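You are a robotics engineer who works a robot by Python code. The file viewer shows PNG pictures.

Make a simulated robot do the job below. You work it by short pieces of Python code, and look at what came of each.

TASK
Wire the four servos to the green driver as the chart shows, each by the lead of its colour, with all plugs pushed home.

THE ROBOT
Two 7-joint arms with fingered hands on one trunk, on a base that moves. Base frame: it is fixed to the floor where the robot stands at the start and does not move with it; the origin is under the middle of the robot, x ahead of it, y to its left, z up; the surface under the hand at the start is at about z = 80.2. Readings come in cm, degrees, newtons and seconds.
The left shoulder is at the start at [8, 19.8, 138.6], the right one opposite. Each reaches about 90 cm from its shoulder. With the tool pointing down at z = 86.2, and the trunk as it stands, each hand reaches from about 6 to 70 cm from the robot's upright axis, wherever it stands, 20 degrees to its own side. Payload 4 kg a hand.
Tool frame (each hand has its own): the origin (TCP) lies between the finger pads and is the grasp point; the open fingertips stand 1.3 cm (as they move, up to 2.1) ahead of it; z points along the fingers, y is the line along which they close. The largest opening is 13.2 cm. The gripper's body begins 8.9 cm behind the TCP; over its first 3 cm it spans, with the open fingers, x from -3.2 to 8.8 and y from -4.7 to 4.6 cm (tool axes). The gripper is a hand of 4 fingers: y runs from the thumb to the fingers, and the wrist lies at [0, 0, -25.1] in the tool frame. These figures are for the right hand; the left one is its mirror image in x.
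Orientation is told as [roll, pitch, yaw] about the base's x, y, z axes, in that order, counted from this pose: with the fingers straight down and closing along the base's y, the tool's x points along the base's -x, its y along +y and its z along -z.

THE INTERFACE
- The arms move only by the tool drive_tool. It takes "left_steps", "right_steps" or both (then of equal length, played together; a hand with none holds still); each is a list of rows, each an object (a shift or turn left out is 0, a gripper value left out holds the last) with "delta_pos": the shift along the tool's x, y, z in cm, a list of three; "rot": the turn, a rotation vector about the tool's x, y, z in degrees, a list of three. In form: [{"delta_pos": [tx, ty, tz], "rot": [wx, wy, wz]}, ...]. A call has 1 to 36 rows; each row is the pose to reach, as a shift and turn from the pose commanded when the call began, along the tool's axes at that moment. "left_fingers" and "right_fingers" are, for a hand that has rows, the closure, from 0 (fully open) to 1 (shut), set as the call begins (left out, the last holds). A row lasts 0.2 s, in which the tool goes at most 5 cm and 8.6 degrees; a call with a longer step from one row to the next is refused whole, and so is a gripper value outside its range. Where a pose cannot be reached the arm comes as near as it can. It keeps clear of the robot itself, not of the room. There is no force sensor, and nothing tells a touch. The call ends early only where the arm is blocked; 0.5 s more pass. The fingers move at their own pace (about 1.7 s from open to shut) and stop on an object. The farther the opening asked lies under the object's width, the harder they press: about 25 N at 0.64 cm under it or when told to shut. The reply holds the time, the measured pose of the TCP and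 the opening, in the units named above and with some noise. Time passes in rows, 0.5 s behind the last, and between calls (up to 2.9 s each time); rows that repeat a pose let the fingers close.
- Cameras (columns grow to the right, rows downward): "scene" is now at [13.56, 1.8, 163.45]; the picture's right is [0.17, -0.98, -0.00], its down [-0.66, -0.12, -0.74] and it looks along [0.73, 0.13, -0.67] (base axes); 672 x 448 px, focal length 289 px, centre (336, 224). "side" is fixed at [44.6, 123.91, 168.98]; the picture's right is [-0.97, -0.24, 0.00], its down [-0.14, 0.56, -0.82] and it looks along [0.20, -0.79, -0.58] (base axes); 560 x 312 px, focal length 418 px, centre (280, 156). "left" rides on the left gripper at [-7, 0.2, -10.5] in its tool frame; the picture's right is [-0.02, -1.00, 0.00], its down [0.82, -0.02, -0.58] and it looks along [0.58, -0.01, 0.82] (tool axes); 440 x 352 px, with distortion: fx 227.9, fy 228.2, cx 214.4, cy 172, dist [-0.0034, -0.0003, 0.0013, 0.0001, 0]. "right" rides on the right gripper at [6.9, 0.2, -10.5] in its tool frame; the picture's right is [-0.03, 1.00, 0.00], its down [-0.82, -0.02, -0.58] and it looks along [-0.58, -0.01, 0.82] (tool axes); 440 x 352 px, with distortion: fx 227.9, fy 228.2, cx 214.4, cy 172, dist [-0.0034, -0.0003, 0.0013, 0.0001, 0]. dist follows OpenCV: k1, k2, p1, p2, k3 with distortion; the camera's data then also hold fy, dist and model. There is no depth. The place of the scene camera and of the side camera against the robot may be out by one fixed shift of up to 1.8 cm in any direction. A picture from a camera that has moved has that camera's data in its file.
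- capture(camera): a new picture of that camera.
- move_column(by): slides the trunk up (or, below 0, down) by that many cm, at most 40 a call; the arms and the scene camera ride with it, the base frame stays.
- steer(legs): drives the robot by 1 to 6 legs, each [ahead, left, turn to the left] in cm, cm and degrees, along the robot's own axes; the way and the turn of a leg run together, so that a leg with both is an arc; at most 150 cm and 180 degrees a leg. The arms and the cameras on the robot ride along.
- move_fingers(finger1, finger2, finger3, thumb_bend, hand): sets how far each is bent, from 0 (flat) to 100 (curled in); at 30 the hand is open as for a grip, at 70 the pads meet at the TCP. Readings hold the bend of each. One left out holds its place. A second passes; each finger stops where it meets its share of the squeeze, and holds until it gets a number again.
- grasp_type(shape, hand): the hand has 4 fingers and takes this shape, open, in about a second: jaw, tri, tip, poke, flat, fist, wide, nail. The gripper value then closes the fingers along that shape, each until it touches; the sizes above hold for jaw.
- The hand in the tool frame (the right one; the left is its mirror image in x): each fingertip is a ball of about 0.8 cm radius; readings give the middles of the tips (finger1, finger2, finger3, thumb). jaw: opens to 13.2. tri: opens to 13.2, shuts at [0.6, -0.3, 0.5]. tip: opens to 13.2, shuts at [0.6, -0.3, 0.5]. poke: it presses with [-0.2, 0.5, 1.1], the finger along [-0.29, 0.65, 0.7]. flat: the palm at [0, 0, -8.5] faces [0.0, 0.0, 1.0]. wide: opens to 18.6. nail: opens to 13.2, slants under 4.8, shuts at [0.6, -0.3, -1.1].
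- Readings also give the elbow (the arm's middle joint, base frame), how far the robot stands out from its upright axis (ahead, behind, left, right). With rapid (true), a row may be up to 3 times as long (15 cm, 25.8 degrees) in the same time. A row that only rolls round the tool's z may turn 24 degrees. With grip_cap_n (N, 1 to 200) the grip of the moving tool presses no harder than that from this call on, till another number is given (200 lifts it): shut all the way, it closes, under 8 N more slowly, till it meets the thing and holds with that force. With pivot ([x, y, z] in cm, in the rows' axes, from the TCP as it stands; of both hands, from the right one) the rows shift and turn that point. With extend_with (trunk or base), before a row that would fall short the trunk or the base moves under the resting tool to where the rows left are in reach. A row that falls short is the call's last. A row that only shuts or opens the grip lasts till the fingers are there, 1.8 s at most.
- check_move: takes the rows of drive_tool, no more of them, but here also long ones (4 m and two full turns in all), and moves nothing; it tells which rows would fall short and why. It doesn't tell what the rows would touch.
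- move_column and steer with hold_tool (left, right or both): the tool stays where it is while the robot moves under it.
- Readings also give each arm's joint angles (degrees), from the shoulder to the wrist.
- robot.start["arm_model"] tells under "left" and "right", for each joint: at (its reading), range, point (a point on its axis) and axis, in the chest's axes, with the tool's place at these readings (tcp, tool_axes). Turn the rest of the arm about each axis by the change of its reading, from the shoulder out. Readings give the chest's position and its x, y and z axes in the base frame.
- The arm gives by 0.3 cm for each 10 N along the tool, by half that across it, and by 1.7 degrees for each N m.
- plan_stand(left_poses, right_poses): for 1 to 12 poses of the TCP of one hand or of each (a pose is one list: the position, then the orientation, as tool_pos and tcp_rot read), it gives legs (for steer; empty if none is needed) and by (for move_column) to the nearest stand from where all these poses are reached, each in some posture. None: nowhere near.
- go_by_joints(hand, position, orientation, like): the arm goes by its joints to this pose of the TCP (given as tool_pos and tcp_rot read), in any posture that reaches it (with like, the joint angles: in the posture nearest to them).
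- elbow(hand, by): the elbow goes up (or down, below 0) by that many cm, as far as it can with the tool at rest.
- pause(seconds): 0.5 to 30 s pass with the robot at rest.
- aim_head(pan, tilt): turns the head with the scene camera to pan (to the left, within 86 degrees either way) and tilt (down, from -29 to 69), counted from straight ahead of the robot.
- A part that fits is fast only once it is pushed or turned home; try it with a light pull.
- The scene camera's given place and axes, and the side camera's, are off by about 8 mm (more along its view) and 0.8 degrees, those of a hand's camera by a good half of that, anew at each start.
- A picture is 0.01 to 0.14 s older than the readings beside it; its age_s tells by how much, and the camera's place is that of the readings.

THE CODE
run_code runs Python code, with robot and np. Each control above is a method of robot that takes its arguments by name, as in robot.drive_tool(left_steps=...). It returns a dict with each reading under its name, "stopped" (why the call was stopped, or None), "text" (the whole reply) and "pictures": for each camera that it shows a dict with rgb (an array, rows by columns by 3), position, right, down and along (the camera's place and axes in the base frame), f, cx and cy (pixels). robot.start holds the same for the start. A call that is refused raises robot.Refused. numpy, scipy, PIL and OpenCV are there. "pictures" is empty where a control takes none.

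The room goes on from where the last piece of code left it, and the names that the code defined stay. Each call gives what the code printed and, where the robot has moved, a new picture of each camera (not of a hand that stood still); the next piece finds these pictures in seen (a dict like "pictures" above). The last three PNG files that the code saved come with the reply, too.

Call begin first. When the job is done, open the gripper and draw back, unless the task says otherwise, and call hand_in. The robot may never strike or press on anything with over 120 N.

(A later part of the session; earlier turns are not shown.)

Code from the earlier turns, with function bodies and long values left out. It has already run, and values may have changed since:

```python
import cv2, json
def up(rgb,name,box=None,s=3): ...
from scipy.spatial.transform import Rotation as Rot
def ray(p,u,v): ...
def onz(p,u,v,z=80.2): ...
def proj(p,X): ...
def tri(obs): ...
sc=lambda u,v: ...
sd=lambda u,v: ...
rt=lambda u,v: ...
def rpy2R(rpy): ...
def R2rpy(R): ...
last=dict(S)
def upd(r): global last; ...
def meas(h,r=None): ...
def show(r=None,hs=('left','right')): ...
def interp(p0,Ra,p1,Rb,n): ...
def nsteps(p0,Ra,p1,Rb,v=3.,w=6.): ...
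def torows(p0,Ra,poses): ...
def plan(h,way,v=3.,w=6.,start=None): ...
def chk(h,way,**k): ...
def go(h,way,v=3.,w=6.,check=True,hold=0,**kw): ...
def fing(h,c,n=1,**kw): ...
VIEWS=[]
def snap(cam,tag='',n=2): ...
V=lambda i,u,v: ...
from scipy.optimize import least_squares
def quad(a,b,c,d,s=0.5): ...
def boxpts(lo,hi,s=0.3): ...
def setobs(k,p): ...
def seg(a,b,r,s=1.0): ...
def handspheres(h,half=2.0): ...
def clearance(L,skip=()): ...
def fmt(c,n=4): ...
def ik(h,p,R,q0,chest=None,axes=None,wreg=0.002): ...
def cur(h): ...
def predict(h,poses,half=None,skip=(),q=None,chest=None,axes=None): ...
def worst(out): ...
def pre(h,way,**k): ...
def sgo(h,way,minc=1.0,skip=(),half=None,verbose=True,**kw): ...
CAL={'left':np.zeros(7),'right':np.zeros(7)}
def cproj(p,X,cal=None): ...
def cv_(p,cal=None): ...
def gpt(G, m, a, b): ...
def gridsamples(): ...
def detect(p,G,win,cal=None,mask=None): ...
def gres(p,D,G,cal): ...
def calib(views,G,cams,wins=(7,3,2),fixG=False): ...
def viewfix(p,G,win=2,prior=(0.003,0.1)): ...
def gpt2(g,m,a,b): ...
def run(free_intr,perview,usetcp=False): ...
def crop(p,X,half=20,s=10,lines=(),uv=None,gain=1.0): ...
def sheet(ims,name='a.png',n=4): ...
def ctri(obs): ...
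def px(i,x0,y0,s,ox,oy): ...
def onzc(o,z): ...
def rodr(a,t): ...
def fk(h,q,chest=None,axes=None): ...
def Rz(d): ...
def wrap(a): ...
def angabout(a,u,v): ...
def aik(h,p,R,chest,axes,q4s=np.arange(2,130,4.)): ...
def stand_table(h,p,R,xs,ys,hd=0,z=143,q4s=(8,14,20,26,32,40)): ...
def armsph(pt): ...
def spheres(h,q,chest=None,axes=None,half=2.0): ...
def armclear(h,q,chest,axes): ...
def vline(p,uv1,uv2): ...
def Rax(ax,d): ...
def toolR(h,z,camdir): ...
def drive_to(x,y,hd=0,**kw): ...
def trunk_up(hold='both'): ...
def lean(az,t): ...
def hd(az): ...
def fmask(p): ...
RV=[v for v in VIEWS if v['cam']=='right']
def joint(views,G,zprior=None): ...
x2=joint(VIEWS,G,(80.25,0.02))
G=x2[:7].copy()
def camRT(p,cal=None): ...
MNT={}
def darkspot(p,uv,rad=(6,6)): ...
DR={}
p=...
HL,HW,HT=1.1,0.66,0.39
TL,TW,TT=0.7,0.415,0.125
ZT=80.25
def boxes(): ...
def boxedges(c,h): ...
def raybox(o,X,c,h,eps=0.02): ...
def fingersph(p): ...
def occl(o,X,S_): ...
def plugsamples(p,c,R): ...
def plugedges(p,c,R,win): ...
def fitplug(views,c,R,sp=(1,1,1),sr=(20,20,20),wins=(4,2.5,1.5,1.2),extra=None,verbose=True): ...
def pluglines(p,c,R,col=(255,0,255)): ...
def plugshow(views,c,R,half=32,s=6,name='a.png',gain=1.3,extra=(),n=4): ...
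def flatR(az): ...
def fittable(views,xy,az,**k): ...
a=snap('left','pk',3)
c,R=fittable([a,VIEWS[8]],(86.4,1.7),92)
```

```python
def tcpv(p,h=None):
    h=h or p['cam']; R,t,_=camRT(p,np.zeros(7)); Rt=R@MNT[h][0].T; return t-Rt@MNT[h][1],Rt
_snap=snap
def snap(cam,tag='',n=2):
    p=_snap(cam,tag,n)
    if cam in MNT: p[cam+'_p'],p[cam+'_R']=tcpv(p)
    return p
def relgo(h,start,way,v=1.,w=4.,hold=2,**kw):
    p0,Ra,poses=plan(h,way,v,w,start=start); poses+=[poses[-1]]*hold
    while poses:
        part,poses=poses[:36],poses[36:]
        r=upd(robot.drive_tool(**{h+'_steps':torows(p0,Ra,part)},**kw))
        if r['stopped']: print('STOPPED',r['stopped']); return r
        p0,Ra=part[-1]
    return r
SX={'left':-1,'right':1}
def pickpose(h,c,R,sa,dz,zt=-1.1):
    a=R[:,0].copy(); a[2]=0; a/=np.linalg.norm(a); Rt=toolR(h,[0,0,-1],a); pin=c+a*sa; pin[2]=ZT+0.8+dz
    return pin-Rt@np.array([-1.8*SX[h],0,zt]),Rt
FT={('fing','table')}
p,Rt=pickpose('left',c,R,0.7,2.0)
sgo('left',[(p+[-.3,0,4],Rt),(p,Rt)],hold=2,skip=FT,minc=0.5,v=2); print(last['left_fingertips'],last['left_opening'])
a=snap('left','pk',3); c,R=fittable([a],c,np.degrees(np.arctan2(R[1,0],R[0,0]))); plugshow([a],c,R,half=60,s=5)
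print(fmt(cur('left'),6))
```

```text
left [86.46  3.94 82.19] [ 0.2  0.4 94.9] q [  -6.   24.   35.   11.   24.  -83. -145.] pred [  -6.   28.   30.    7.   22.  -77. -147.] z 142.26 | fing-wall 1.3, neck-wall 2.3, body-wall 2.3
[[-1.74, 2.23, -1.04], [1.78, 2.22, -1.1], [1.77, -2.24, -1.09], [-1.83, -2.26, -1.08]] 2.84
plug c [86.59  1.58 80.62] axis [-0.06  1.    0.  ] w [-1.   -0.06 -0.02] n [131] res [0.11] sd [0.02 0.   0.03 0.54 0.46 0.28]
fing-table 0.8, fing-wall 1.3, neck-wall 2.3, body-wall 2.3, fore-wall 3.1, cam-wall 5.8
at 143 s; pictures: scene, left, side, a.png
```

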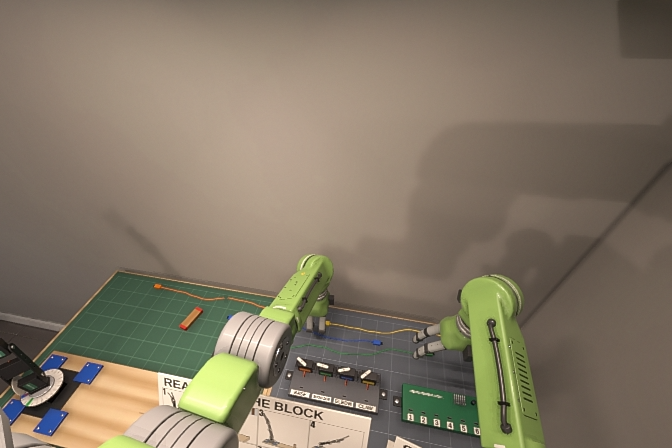

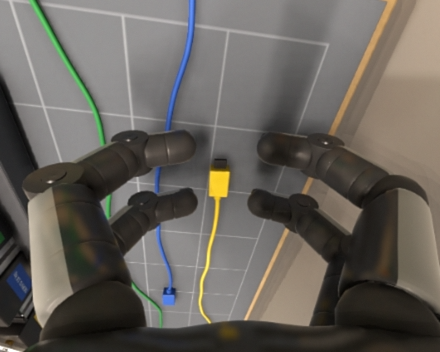

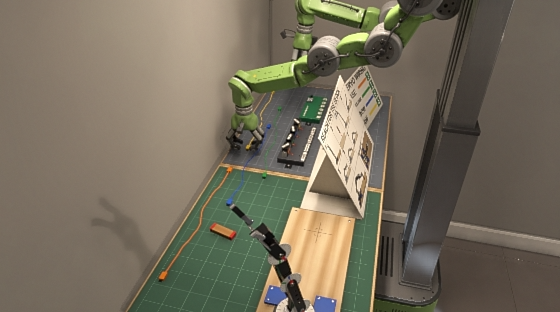

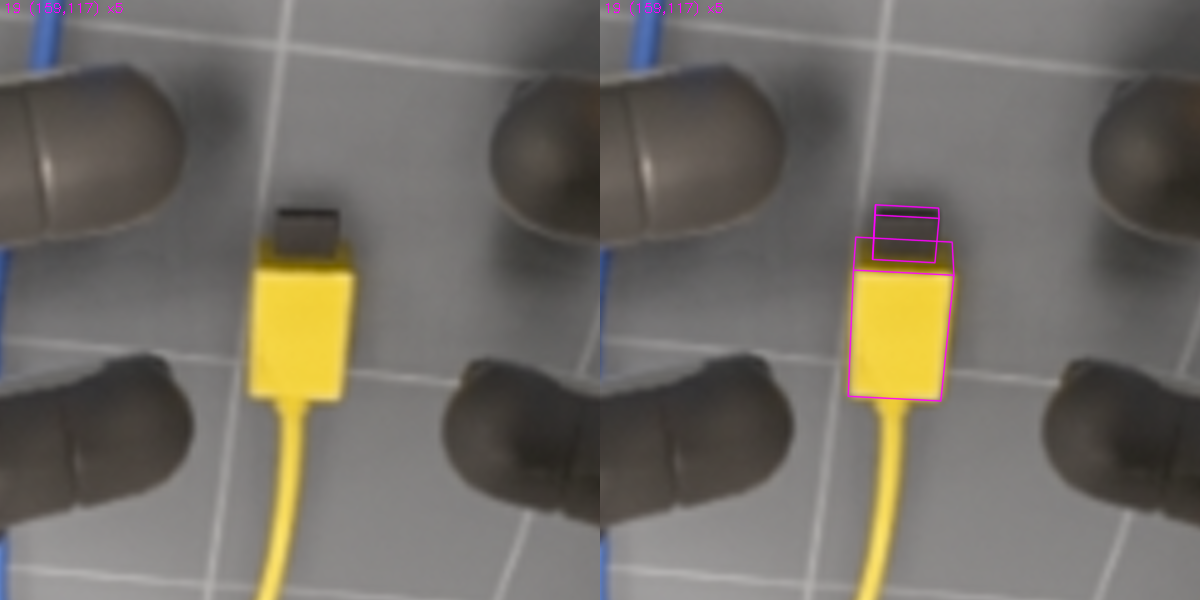

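```python
fing('left',0.84); a=snap('left','pk',2); c,R=fittable([a],c,93.5); print(last['left_fingertips'])
p,Rt=pickpose('left',c,R,0.7,0.5)
relgo('left',tcpv(a),[(p,Rt)],v=0.7); print('target',p,meas('left')[0])
def nudge(h,d,n=2,hold=1,rot=None,**kw):
    R=meas(h)[1]; dl=R.T@np.array(d,float); w=np.zeros(3) if rot is None else R.T@np.array(rot,float)
    rows=[{'delta_pos':(dl*(i+1)/n).tolist(),'rot':(w*(i+1)/n).tolist()} for i in range(n)]; rows+=[rows[-1]]*hold
    r=upd(robot.drive_tool(**{h+'_steps':rows},**kw))
    if r['stopped']: print('STOPPED',r['stopped'])
    return r
for i in range(5):
    nudge('left',[0,0,-0.15]); a=snap('left','dn',1); cc,RR=fitplug([a],c,R,sp=(1,1,.5),sr=(.5,.5,5),wins=(2,1.2),verbose=False)
    print(i,meas('left')[0],tcpv(a)[0],'plug in tool',a['left_R'].T@(cc-a['left_p']),last['left_fingertips'][1:3],last['chest position'][2])
plugshow([a],cc,RR,half=60,s=5)
```

```text
plug c [86.6   1.58 80.62] axis [-0.06  1.    0.  ] w [-1.   -0.06  0.  ] n [129] res [0.15] sd [0.02 0.01 0.03 0.79 0.45 0.32]
[[-1.77, 1.83, -1.09], [1.89, 1.82, -1.15], [1.84, -1.81, -1.08], [-1.72, -1.9, -1.06]]
target [86.45  4.08 80.45] [86.31  4.15 80.4 ]
0 [86.25  4.1  80.12] [86.3   4.21 80.31] plug in tool [ 2.7  -0.13 -0.23] [[1.89, 1.82, -1.15], [1.84, -1.81, -1.08]] 141.3
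1 [86.44  4.16 80.09] [86.27  4.14 80.07] plug in tool [ 2.69 -0.1  -0.28] [[1.89, 1.82, -1.15], [1.84, -1.81, -1.08]] 141.3
2 [86.2   4.18 80.01] [86.46  4.22 80.05] plug in tool [ 2.78 -0.1  -0.32] [[1.89, 1.82, -1.15], [1.84, -1.81, -1.08]] 141.3
3 [86.32  4.05 79.87] [86.36  4.07 79.9 ] plug in tool [ 2.62 -0.06 -0.52] [[1.89, 1.82, -1.15], [1.84, -1.81, -1.08]] 141.31
4 [86.33  4.08 79.87] [86.38  4.09 79.91] plug in tool [ 2.63 -0.05 -0.52] [[1.89, 1.82, -1.15], [1.84, -1.81, -1.08]] 141.29
at 149 s; pictures: scene, left, side, a.png
```

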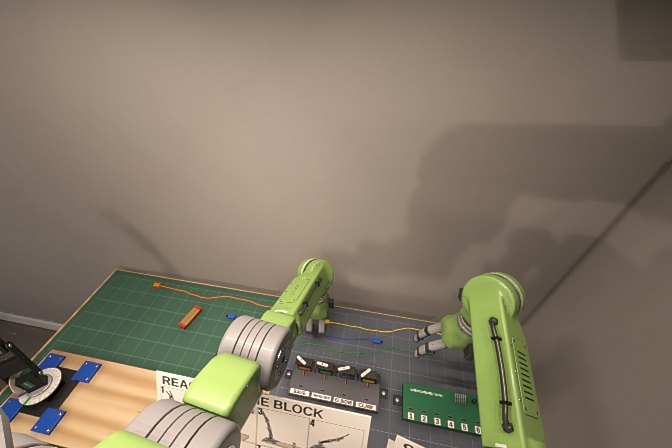

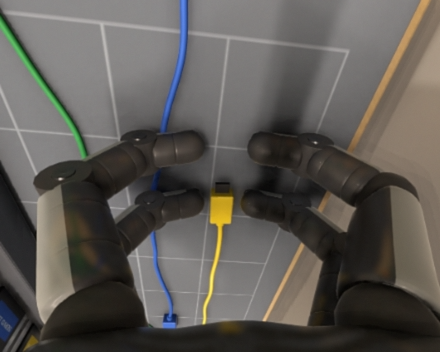

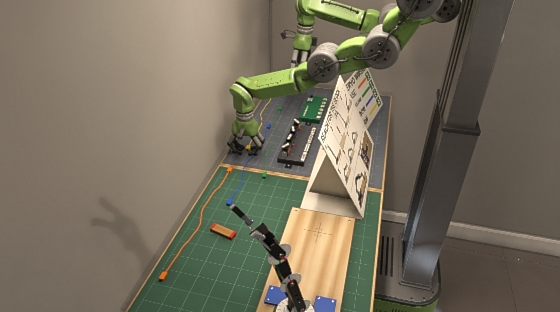

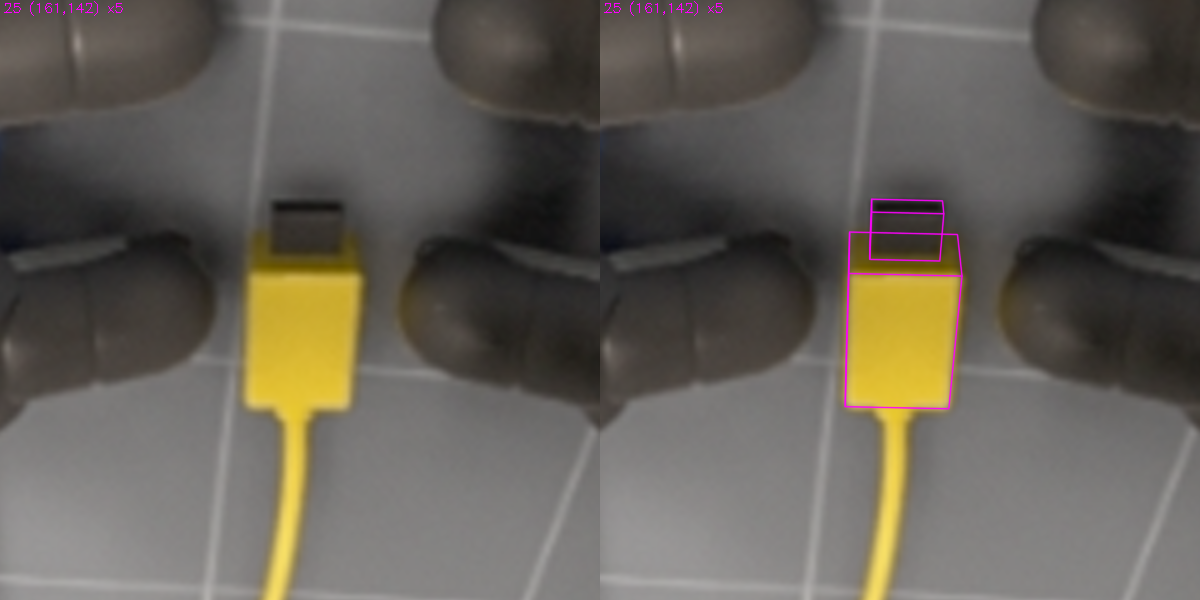

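```python
r=fing('left',1.0,grip_cap_n=5); r=upd(robot.pause(seconds=1)); print(last['left_opening'],last['left_bend'],last['left_fingertips'])
a=snap('left','grip',2)
nudge('left',[0,0,3.2],n=5,hold=2); print(last['left_opening'],last['left_fingertips'])
b=snap('left','lift',2)
sheet([crop(x,None,60,5,uv=np.array([221,195]),gain=1.3) for x in (a,b)])
```

```text
0.37 [76.0, 73.0, 73.0, 86.0] [[-1.82, 0.47, -1.18], [1.79, 1.27, -1.12], [1.85, -1.31, -1.11], [-1.82, -0.69, -1.22]]
0.28 [[-1.77, 0.5, -1.09], [1.79, 1.27, -1.12], [1.84, -1.21, -1.12], [-1.81, -0.72, -1.08]]
at 153 s; pictures: scene, left, side, a.png
```

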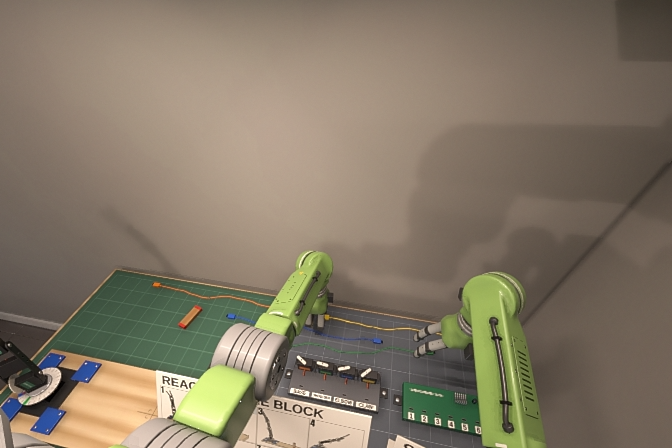

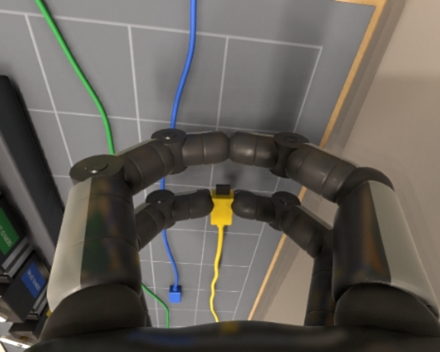

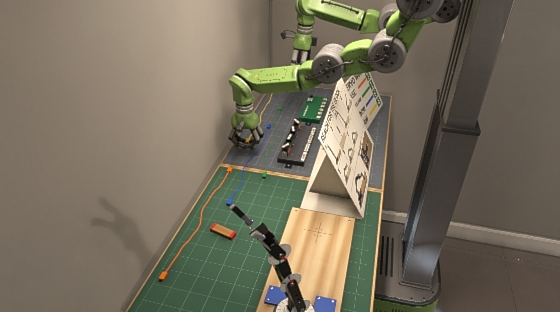

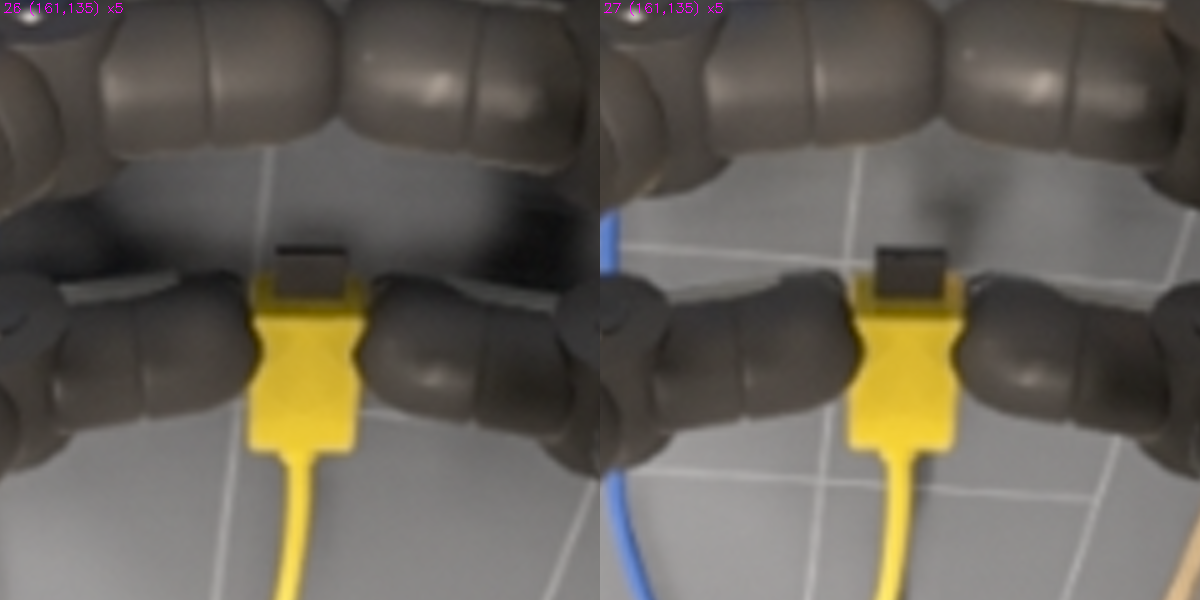

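```python
def inhand(p,c,R,h): return p[h+'_R'].T@(c-p[h+'_p']), p[h+'_R'].T@R
def world(p,cl,Rl,h): return p[h+'_p']+p[h+'_R']@cl, p[h+'_R']@Rl
RlA=np.array([[-1,0,0],[0,1,0],[0,0,-1.]]).T
cw,Rw=world(b,np.array([2.5,0,-0.7]),RlA,'left'); cw,Rw=fitplug([b],cw,Rw,sp=(.3,.3,.1),sr=(3,5,5),wins=(2.5,1.5,1.2)); clA,RlA=inhand(b,cw,Rw,'left'); print(clA,RlA)
def poseA(h,cpos,tilt,cl):
    s=1 if h=='left' else -1; Rt=toolR(h,lean(90*s,tilt),hd(90*s)); return np.array(cpos,float)-Rt@cl,Rt
H=np.array([79,-9,95.]); pA,RA=poseA('left',H,35,clA)
sgo('left',[([84,1,90],None),(pA,RA)],v=1.5,w=4,skip=FT,hold=2); print(last['left_fingertips'])
print(trunk_up())
sgo('right',[([79,-22,101],toolR('right',lean(-90,20),hd(90)))],hold=2)
a=snap('left','h',2); b=snap('right','h',2)
cw,Rw=world(a,clA,RlA,'left'); cw,Rw=fitplug([a,b],cw,Rw,sp=(.3,.3,.3),sr=(5,10,5)); print(inhand(a,cw,Rw,'left')); plugshow([a,b],cw,Rw)
up(robot.capture(camera='scene')['pictures']['scene']['rgb'],'b.png',(260,240,520,420),4)
```

```text
plug c [86.59  1.59 83.35] axis [-0.05  1.   -0.  ] w [-1.   -0.05 -0.01] n [97] res [0.15] sd [0.06 0.01 0.06 0.92 0.58 0.22]
[ 2.77 -0.1  -0.53] [[-1.   -0.01 -0.  ]
 [-0.01  1.    0.01]
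 [ 0.    0.01 -1.  ]]
left [78.85 -7.07 92.93] [-0.3 34.6 89.5] q [  -3.  -13.   69.   32.   67. -104. -146.] pred [  -3.  -12.   68.   31.   68. -104. -146.] z 141.23 | upper-chart 1.9, fore-chart 2.3, fing-servo 5.9
[[-1.77, 0.5, -1.09], [1.79, 1.27, -1.12], [1.84, -1.21, -1.12], [-1.81, -0.72, -1.08]]
142.37
right [ 78.93 -22.03 101.03] [  0.1  20.2 -89.9] q [   1.  -15.   78.   43.   69. -132.   52.] pred [   1.  -15.   77.   40.   66. -128.   49.] z 140.86 | fing-wall 6.0, neck-wall 9.9, body-wall 10.0
plug c [78.93 -9.21 94.97] axis [ 0.01  0.84 -0.54] w [-1.    0.01 -0.  ] n [97, 0] res [0.17] sd [0.08 0.01 0.08 0.95 0.65 0.25]
(array([ 2.78, -0.1 , -0.48]), array([[-1.  , -0.01,  0.04],
       [-0.01,  1.  , -0.  ],
       [-0.04, -0.  , -1.  ]]))
at 162 s; pictures: scene, right, left, side, a.png, b.png
```

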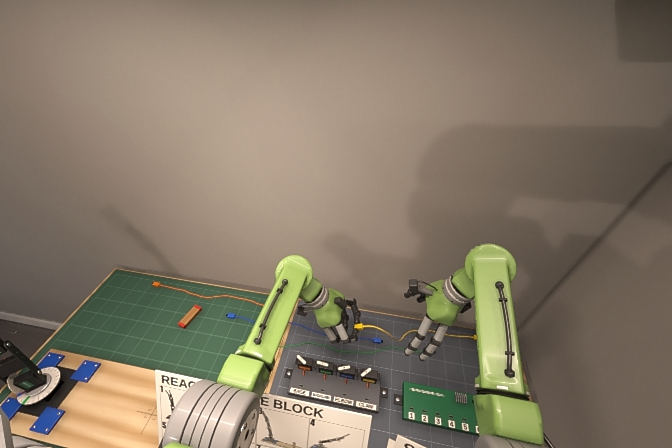

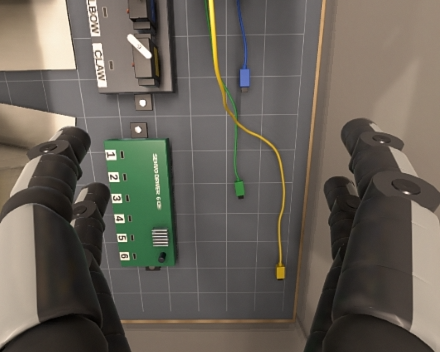

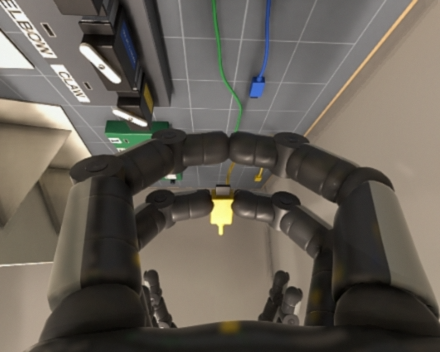

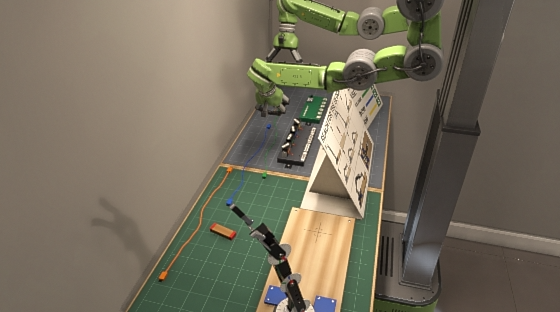

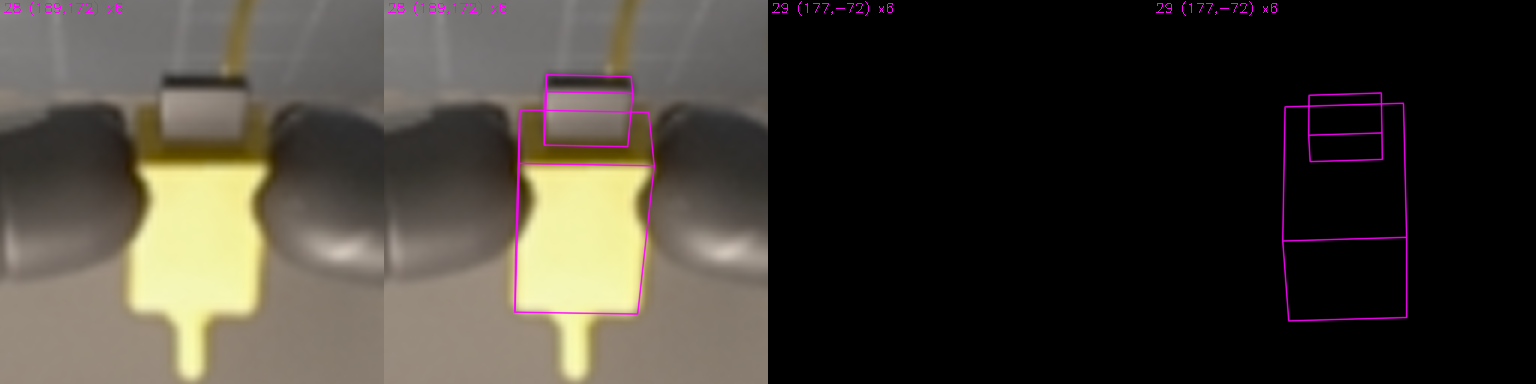

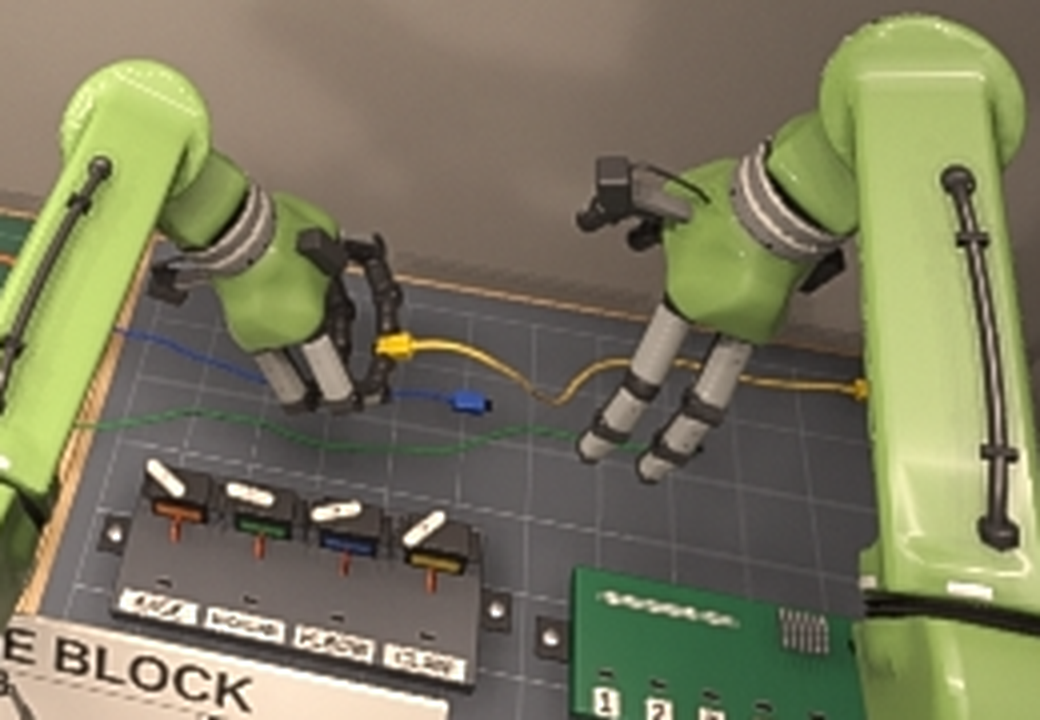

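```python
def both():
    for h in('left','right'): print(h,np.array(last[h+'_joint angles']).round(0),'z',last['chest position'][2],fmt(clearance(spheres(h,last[h+'_joint angles'],half=last[h+'_opening']/2+.8),FT),3))
both(); upd(robot.elbow(hand='left',by=10)); trunk_up(); both()
upd(robot.grasp_type(shape='tip',hand='right')); fing('right',0.75); print(last['right_fingertips'])
a=snap('left','h',1); cw,Rw=world(a,np.array([2.5,-.1,-.7]),RlA,'left')
if Rw[2,2]<0: print('t down?')
def poseB(h,c,R,gam=20,sb=-0.8,back=0.,tb=0.):
    a=R[:,0]; t=R[:,2]*np.sign(R[2,2]); g=np.radians(gam); z=np.cos(g)*a-np.sin(g)*t; Rt=toolR(h,z,np.sin(g)*a+np.cos(g)*t)
    return c+a*(sb-back)+t*tb-Rt@np.array([1.8*SX[h],0,0.5]),Rt
def handgap():
    L=spheres('left',last['left_joint angles'],half=last['left_opening']/2+.8); Rr=spheres('right',last['right_joint angles'],half=last['right_opening']/2+.8); o=[]
    for k,s in L.items():
        for k2,s2 in Rr.items(): o.append((float((np.linalg.norm(s[:,None,:3]-s2[None,:,:3],axis=2)-s[:,None,3]-s2[None,:,3]).min()),k,k2))
    return sorted(o)
pB,RB=poseB('right',cw,Rw,back=4); print(pB,R2rpy(RB))
sgo('right',[(pB+[0,-2,4],RB),(pB,RB)],hold=2,v=1.5); both(); print(fmt(handgap()))
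a=snap('left','h',3); b=snap('right','h',3)
cw,Rw=world(a,np.array([2.5,-.1,-.7]),RlA,'left'); cw,Rw=fitplug([a,b],cw,Rw,sp=(.3,.3,.3),sr=(5,10,5)); print(inhand(a,cw,Rw,'left')); plugshow([a,b],cw,Rw)
up(robot.capture(camera='scene')['pictures']['scene']['rgb'],'b.png',(260,240,520,420),4)
```

```text
left [  -4.  -14.   72.   28.   67. -103. -147.] z 140.86 upper-chart 2.2, fore-chart 2.6, fing-servo 5.8
right [   1.  -15.   78.   43.   69. -132.   52.] z 140.86 fing-wall 6.0, neck-wall 9.9, body-wall 10.0
left [  -3.  -12.   78.   11.   64.  -93. -156.] z 143.21 upper-chart 5.3, fore-chart 5.6, fing-servo 5.7
right [   1.  -13.   69.   49.   68. -131.   52.] z 143.21 fing-wall 5.9, neck-wall 9.8, body-wall 9.9
[[1.75, 2.42, 0.46], [-1.83, 2.35, 0.51], [-1.77, -2.24, 0.46], [1.76, -2.51, 0.5]]
[ 78.87 -14.5   97.11] [  0.9   35.   -89.87]
right [ 78.93 -14.47  96.91] [  0.6  34.6 -89.8] q [  -1.  -11.   60.   47.   72. -114.   42.] pred [  -1.  -11.   59.   48.   73. -114.   42.] z 143.21 | fing-servo 8.5, fing-wall 8.8, upper-chart2 9.6
left [  -3.  -12.   78.   11.   64.  -93. -156.] z 143.21 upper-chart 5.3, fore-chart 5.7, fing-servo 5.8
right [  -1.  -11.   60.   47.   72. -114.   42.] z 143.21 fing-servo 8.5, fing-wall 8.8, upper-chart2 9.6
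fing-fing 3.7, body-fing 8.6, body-cam 9.3, neck-cam 11.8
plug c [78.95 -8.77 94.94] axis [ 0.02  0.86 -0.51] w [-1.    0.02 -0.  ] n [105, 72] res [0.22, 0.53] sd [0.01 0.01 0.01 0.79 0.26 0.29]
(array([ 2.57, -0.08, -0.68]), array([[-1.  , -0.01,  0.07],
       [-0.01,  1.  , -0.01],
       [-0.07, -0.01, -1.  ]]))
at 169 s; pictures: scene, right, side, a.png, b.png
```

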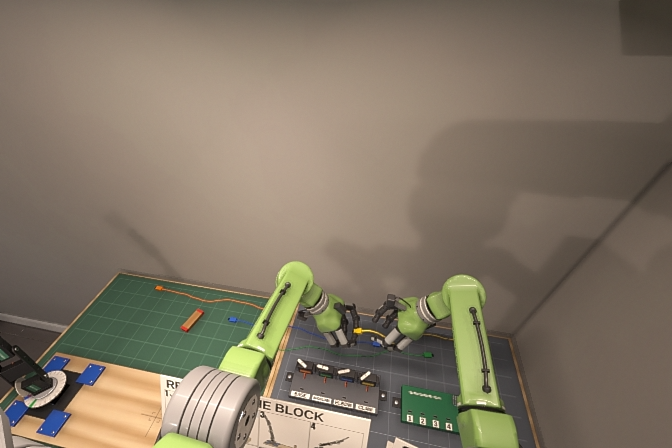

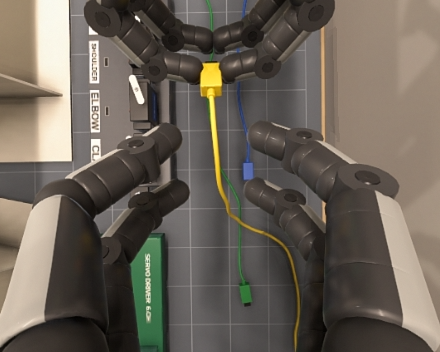

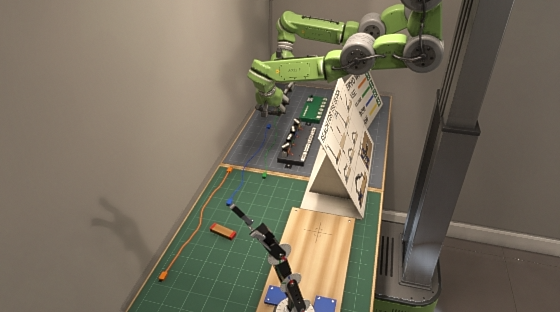

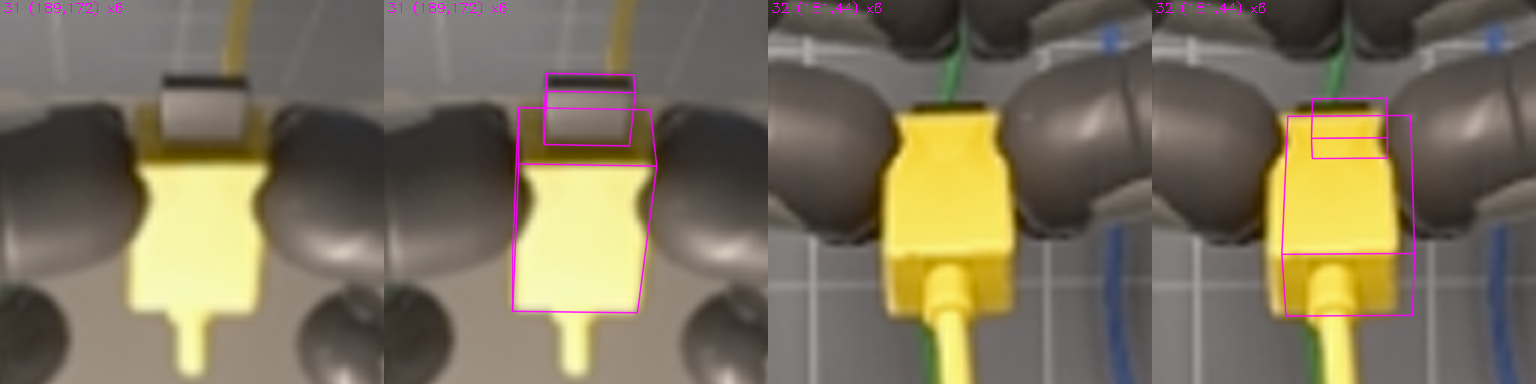

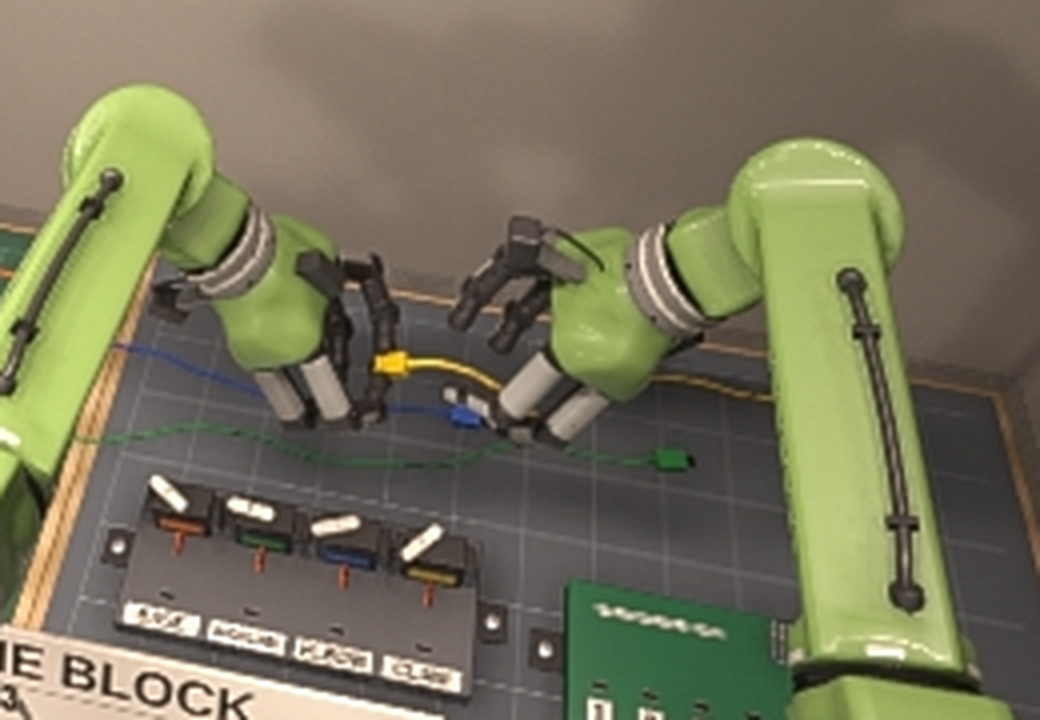

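```python
def fitplug(views,c,R,sp=(1,1,1),sr=(20,20,20),wins=(4,2.5,1.5,1.2),extra=None,verbose=True,so=0.1,dims=False):
    "first view is the reference; the others get a free offset (prior so). Returns pose in the first view's frame; offsets in OFF"
    global OFF,HL,HW,HT,TL,TW,TT,FSD
    c0,Ra=np.array(c,float),np.array(R); n=len(views); x=np.zeros(6+3*(n-1)+(6 if dims else 0))
    pose=lambda x:(c0+Ra@x[:3],Ra@Rot.from_rotvec(x[3:6],degrees=True).as_matrix())
    off=lambda x,k: np.zeros(3) if k==0 else x[3+3*k:6+3*k]
    def adj(P_,x):
        if not dims: return P_
        d=x[-6:]; Q=P_.copy(); tg=P_[:,0]>HL+1e-4
        Q[~tg]*=1+d[:3]/[HL,HW,HT]; Q[tg,0]=HL+d[0]+(P_[tg,0]-HL)*(1+d[3]/TL); Q[tg,1]*=1+d[4]/TW; Q[tg,2]*=1+d[5]/TT; return Q
    for win in wins:
        c,R=pose(x); E=[plugedges(p,c+off(x,k),R,win) for k,p in enumerate(views)]
        def raw(x):
            c,R=pose(x); return [((cproj(p,adj(e[:,:3],x)@R.T+c+off(x,k))-e[:,3:5])*e[:,5:7]).sum(1) if len(e) else np.zeros(0) for k,(p,e) in enumerate(zip(views,E))]
        def f(x):
            k=max(.3,win/3); o=[np.sign(r)*np.sqrt(np.log1p((r/k)**2))*k/0.5*e[:,7] for r,e in zip(raw(x),E)]
            o.append(x[:6]/np.r_[sp,sr]); o.append(x[6:3+3*n]/so)
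            if dims: o.append(x[-6:]/0.05)
            if extra is not None: o.append(extra(*pose(x)))
            return np.concatenate(o)
        s=least_squares(f,x+1e-4,x_scale=[.1]*3+[3]*3+[.1]*(len(x)-6)); x=s.x
    c,R=pose(x); FSD=np.sqrt(np.diag(np.linalg.inv(s.jac.T@s.jac))); OFF=[off(x,k) for k in range(n)]
    if verbose: print('plug c',c,'axis',R[:,0].round(3).tolist(),'w',R[:,1].round(3).tolist(),'n',[len(e) for e in E],'res',[round(float(np.median(np.abs(r))),2) for r in raw(x) if len(r)],'sd',FSD[:6],'off',np.array(OFF[1:]).round(2).tolist())
    if dims: print('dims',(np.array([HL,HW,HT,TL,TW,TT])+x[-6:]).round(3).tolist(),FSD[-6:].round(3).tolist())
    return c,R
def plugshow(views,c,R,half=32,s=6,name='a.png',gain=1.3,extra=(),n=4):
    ims=[]
    for k,p in enumerate(views):
        cc=c+(OFF[k] if len(OFF)==len(views) else 0); ims+=[crop(p,cc+R[:,0]*.3,half,s,gain=gain),crop(p,cc+R[:,0]*.3,half,s,[pluglines(p,cc,R)]+list(extra),gain=gain)]
    sheet(ims,name,n)
cw,Rw=world(a,np.array([2.55,-.1,-.68]),RlA,'left')
c1,R1=fitplug([a,b],cw,Rw,sp=(.3,.3,.3),sr=(5,10,5),wins=(5,4,2.5,1.5,1.2,1.2),dims=True); print(inhand(a,c1,R1,'left')[0]); plugshow([a,b],c1,R1,half=24,s=8)
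```

```text
plug c [78.95 -8.72 94.94] axis [0.008, 0.86, -0.51] w [-1.0, 0.008, -0.001] n [100, 94] res [0.09, 0.16] sd [0.06 0.01 0.06 0.65 0.33 0.21] off [[-0.17, -0.02, -0.04]]
dims [1.104, 0.646, 0.392, 0.684, 0.391, 0.092] [0.009, 0.005, 0.009, 0.014, 0.008, 0.009]
[ 2.53 -0.07 -0.71]
at 169 s; pictures: a.png
```

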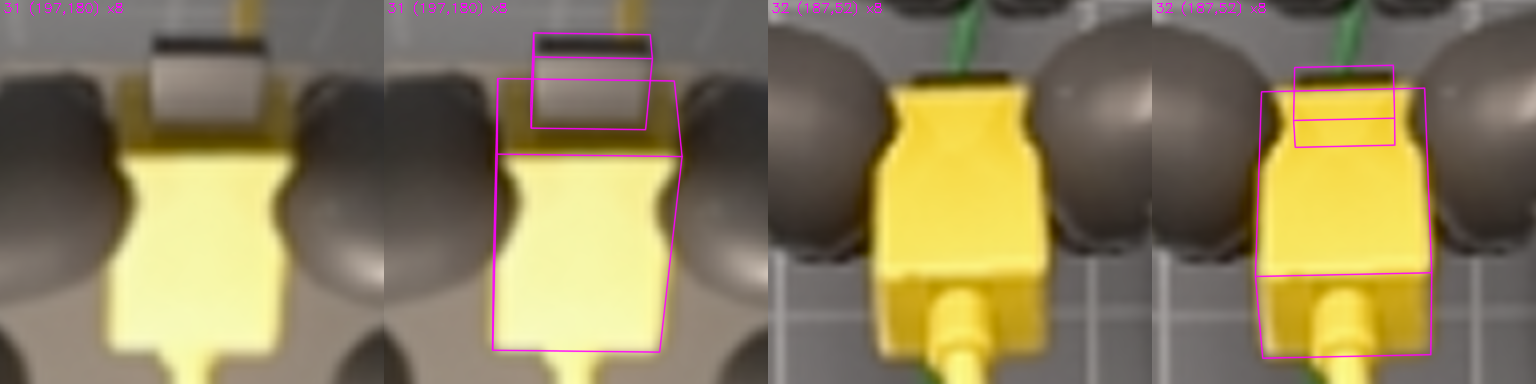

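```python
HL,HW,HT,TL,TW,TT=1.1,0.645,0.39,0.68,0.40,0.11
def see2(ref,other,c,R,n=2,**k):
    b=snap(ref,'',n); a=snap(other,'',n); k.setdefault('sp',(.3,.3,.3)); k.setdefault('sr',(5,5,5)); k.setdefault('wins',(5,4,2.5,1.5,1.2))
    c,R=fitplug([b,a],c,R,**k); return b,a,c,R
def pinchpos(p,h,pair=(0,3)):
    t=p[h+'_tips'][list(pair)].mean(0); return p[h+'_p']+p[h+'_R']@t
b,a,c1,R1=see2('right','left',c1,R1)
pB,RB=poseB('right',c1,R1,back=1.2); relgo('right',tcpv(b),[(pB,RB)],v=0.8)
b,a,c1,R1=see2('right','left',c1,R1); print('pinch in plug',R1.T@(pinchpos(b,'right')-c1))
pB,RB=poseB('right',c1,R1,back=0); relgo('right',tcpv(b),[(pB,RB)],v=0.4)
b,a,c1,R1=see2('right','left',c1,R1); print('pinch in plug',R1.T@(pinchpos(b,'right')-c1),'axes',(R1.T@b['right_R']).round(2).tolist())
plugshow([b,a],c1,R1,half=48,s=4); print(fmt(handgap()))
```

```text
plug c [78.78 -8.76 94.94] axis [0.011, 0.857, -0.515] w [-1.0, 0.013, 0.001] n [94, 101] res [0.18, 0.18] sd [0.05 0.01 0.04 0.64 0.3  0.21] off [[0.17, 0.07, 0.02]]
plug c [78.89 -8.77 94.9 ] axis [0.011, 0.854, -0.52] w [-1.0, 0.016, 0.005] n [103, 101] res [0.2, 0.14] sd [0.04 0.01 0.04 0.64 0.31 0.22] off [[0.06, -0.01, 0.04]]
pinch in plug [-2.2   0.11  0.1 ]
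plug c [78.95 -8.68 94.76] axis [0.009, 0.856, -0.517] w [-1.0, 0.011, 0.0] n [110, 95] res [0.18, 0.11] sd [0.04 0.01 0.04 0.62 0.3  0.2 ] off [[0.0, -0.03, 0.15]]
pinch in plug [-0.98 -0.16  0.02] axes [[0.34, -0.0, 0.94], [-0.01, -1.0, -0.0], [0.94, -0.0, -0.34]]
fing-fing -0.1, body-cam 6.4, body-fing 7.0, fing-cam 8.9
at 171 s; pictures: scene, right, side, a.png
```

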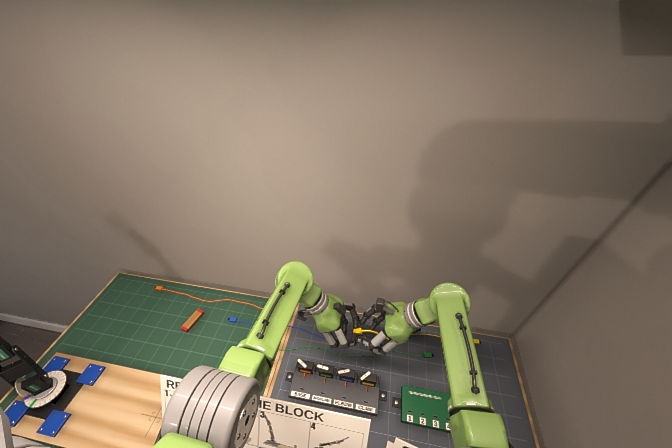

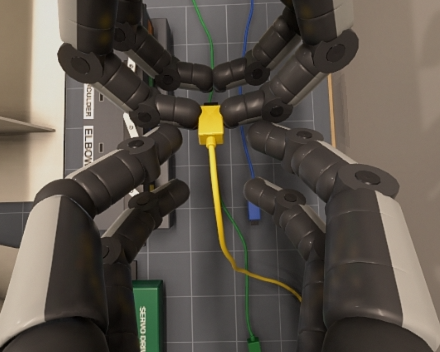

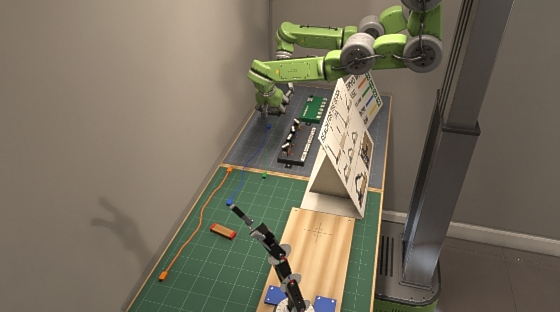

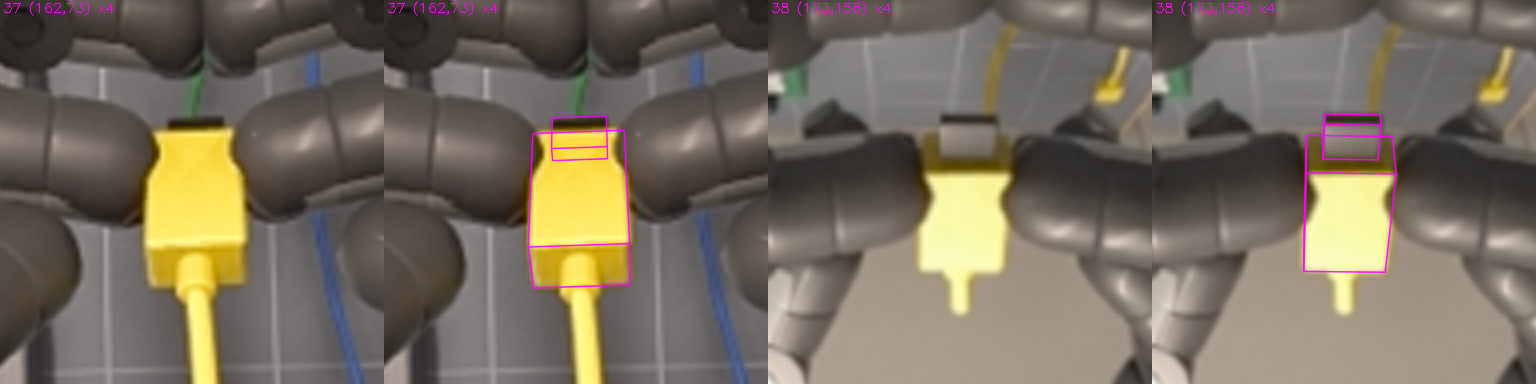

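```python
def pin_in_plug(p,h,c,R): return R.T@(p[h+'_p']+p[h+'_R']@np.array([1.8*SX[h],0,.5])-c)
for it in range(4):
    e=np.array([-0.8,0,0])-pin_in_plug(b,'right',c1,R1); print('err',e)
    if np.abs(e).max()<0.06: break
    nudge('right',R1@e*0.9,n=1,hold=2); b,a,c1,R1=see2('right','left',c1,R1,verbose=False)
print('pinch',pin_in_plug(b,'right',c1,R1))
fing('right',1.0,grip_cap_n=6); upd(robot.pause(seconds=1.0)); print(last['right_fingertips'],last['left_fingertips'])
b,a,c1,R1=see2('right','left',c1,R1); print('pinch',pin_in_plug(b,'right',c1,R1),'inA',inhand(a,c1+OFF[1],R1,'left')[0]); plugshow([b,a],c1,R1,half=48,s=4)
```

```text
err [ 0.19  0.15 -0.02]
err [ 0.13 -0.2   0.02]
err [-0.03  0.15  0.18]
err [-0.08  0.01  0.19]
pinch [-0.67 -0.02 -0.22]
[[1.68, 1.5, 0.75], [-1.85, 0.62, 0.6], [-1.88, -0.62, 0.57], [1.81, -1.24, 0.61]] [[-1.77, 0.5, -1.09], [1.84, 1.3, -1.3], [1.8, -1.25, -1.33], [-1.81, -0.72, -1.08]]
plug c [78.89 -8.33 95.25] axis [-0.005, 0.86, -0.509] w [-1.0, -0.005, 0.001] n [109, 60] res [0.17, 0.15] sd [0.04 0.01 0.04 0.78 0.36 0.23] off [[0.13, 0.08, 0.02]]
pinch [-0.83 -0.03 -0.34] inA [ 2.28 -0.02 -0.78]
at 178 s; pictures: scene, right, side, a.png
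```

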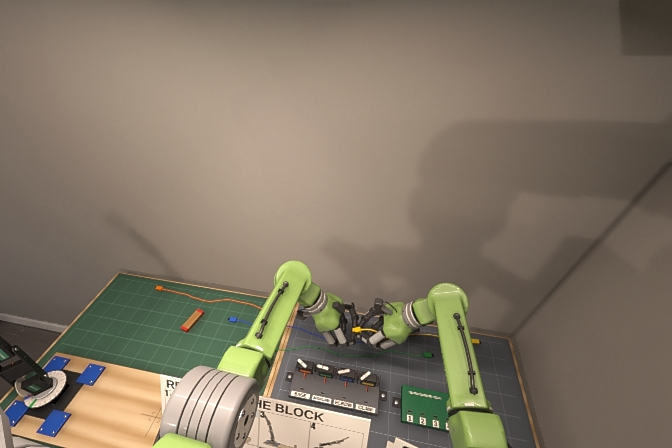

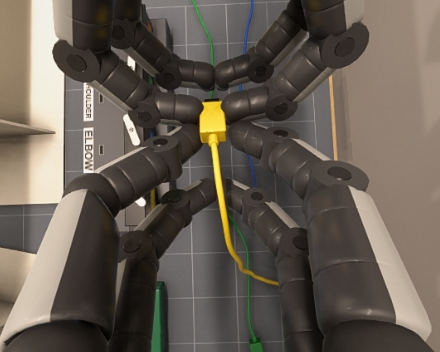

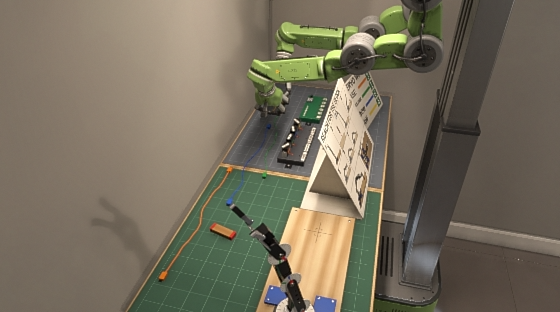

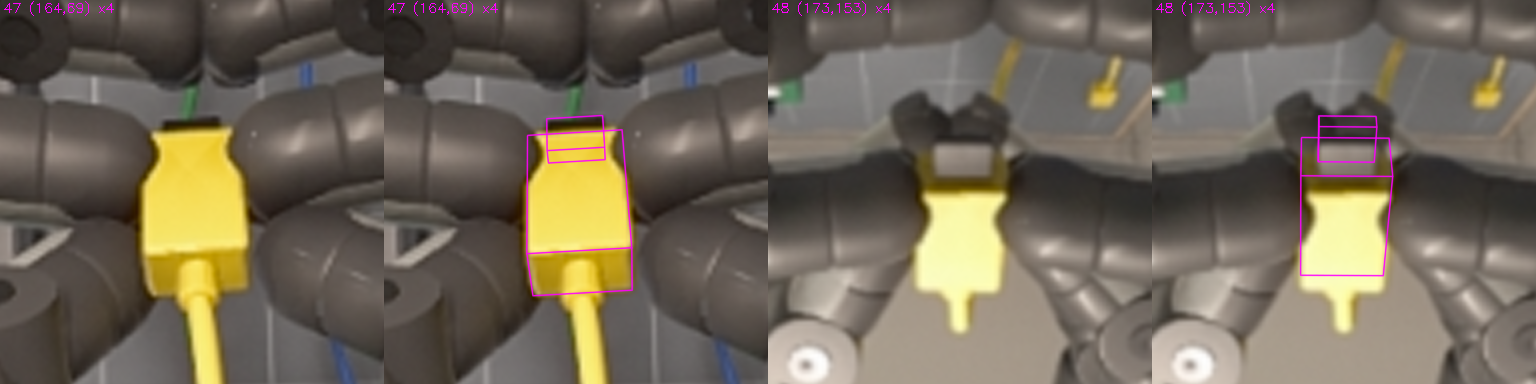

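```python
def coarse(p,c,R,rad=8):
    "best image shift of the model; returns shifted centre"
    A=plugsamples(p,c,R)
    if len(A)<10: return c
    X=A[:,:3]@R.T+c; u=cproj(p,X); t=cproj(p,X+0.05*A[:,3:6]@R.T)-u; t/=np.linalg.norm(t,axis=1)[:,None]+1e-9; n=np.c_[-t[:,1],t[:,0]]
    rgb=np.asarray(p['rgb'],np.float32); gx=cv2.Sobel(rgb,cv2.CV_32F,1,0)/8; gy=cv2.Sobel(rgb,cv2.CV_32F,0,1)/8
    d=np.arange(-rad,rad+.1,.5); DX,DY=[m.ravel() for m in np.meshgrid(d,d)]
    xs=(u[:,0][None]+DX[:,None]).astype(np.float32); ys=(u[:,1][None]+DY[:,None]).astype(np.float32)
    GX=cv2.remap(gx,xs,ys,cv2.INTER_LINEAR); GY=cv2.remap(gy,xs,ys,cv2.INTER_LINEAR)
    gn=np.linalg.norm(GX*n[None,:,0,None]+GY*n[None,:,1,None],axis=2); gt=np.linalg.norm(GX*t[None,:,0,None]+GY*t[None,:,1,None],axis=2)
    sc_=np.sqrt(np.clip(gn-gt,0,80)).mean(1)*(1-0.1*(DX**2+DY**2)/rad**2); j=np.argmax(sc_)
    Rc,o,_=camRT(p); z=(c-o)@Rc[:,2]; return c+Rc[:,0]*DX[j]*z/p['f']+Rc[:,1]*DY[j]*z/p['f']
_fitplug=fitplug
def fit2(views,c,R,rad=9,**k):
    cs=[coarse(p,c,R,rad) for p in views]
    if len(views)>1:
        X,_=ctri([(p,*cproj(p,cc)[0]) for p,cc in zip(views,cs)])
    else: X=cs[0]
    k.setdefault('sp',(.3,.3,.3)); k.setdefault('sr',(5,5,5)); k.setdefault('wins',(3,2.5,1.5,1.2))
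    return fitplug(views,X,R,**k)
def balllines(p,h,idx,off=0,col=(0,255,255)):
    L=[]; o=camRT(p)[1]
    for i in idx:
        X=p[h+'_p']+p[h+'_R']@p[h+'_tips'][i]+off; d=(X-o)/np.linalg.norm(X-o); e1=np.cross(d,[0.3,0.2,1]);e1/=np.linalg.norm(e1);e2=np.cross(d,e1)
        th=np.linspace(0,2*np.pi,25); C=X+0.8*(np.outer(np.cos(th),e1)+np.outer(np.sin(th),e2)); L+=list(zip(C[:-1],C[1:]))+[(X-.05*e1,X+.05*e1),(X-.05*e2,X+.05*e2)]
    return (L,col)
c1,R1=fit2([b,a],c1,R1); print('pinch',pin_in_plug(b,'right',c1,R1),[R1.T@(b['right_p']+b['right_R']@b['right_tips'][i]-c1) for i in(0,3)],'inA',inhand(a,c1+OFF[1],R1,'left')[0])
a2=dict(a); a2['right_p'],a2['right_R']=b['right_p'],b['right_R']
sheet([crop(b,c1,48,7,[pluglines(b,c1,R1),balllines(b,'right',(0,3))],gain=1.5),crop(a,c1,48,7,[pluglines(a,c1+OFF[1],R1),balllines(a2,'right',(0,3),OFF[1]),balllines(a,'left',(1,2),0,(0,255,0))],gain=1.5)])
```

```text
plug c [78.89 -8.36 95.35] axis [-0.004, 0.857, -0.515] w [-1.0, -0.005, -0.001] n [115, 99] res [0.18, 0.13] sd [0.04 0.   0.03 0.67 0.29 0.21] off [[0.12, -0.03, 0.16]]
pinch [-0.76 -0.02 -0.41] [array([-0.6 , -1.52, -0.64]), array([-0.63,  1.21, -0.41])] inA [ 2.53 -0.02 -0.88]
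at 178 s; pictures: a.png
```

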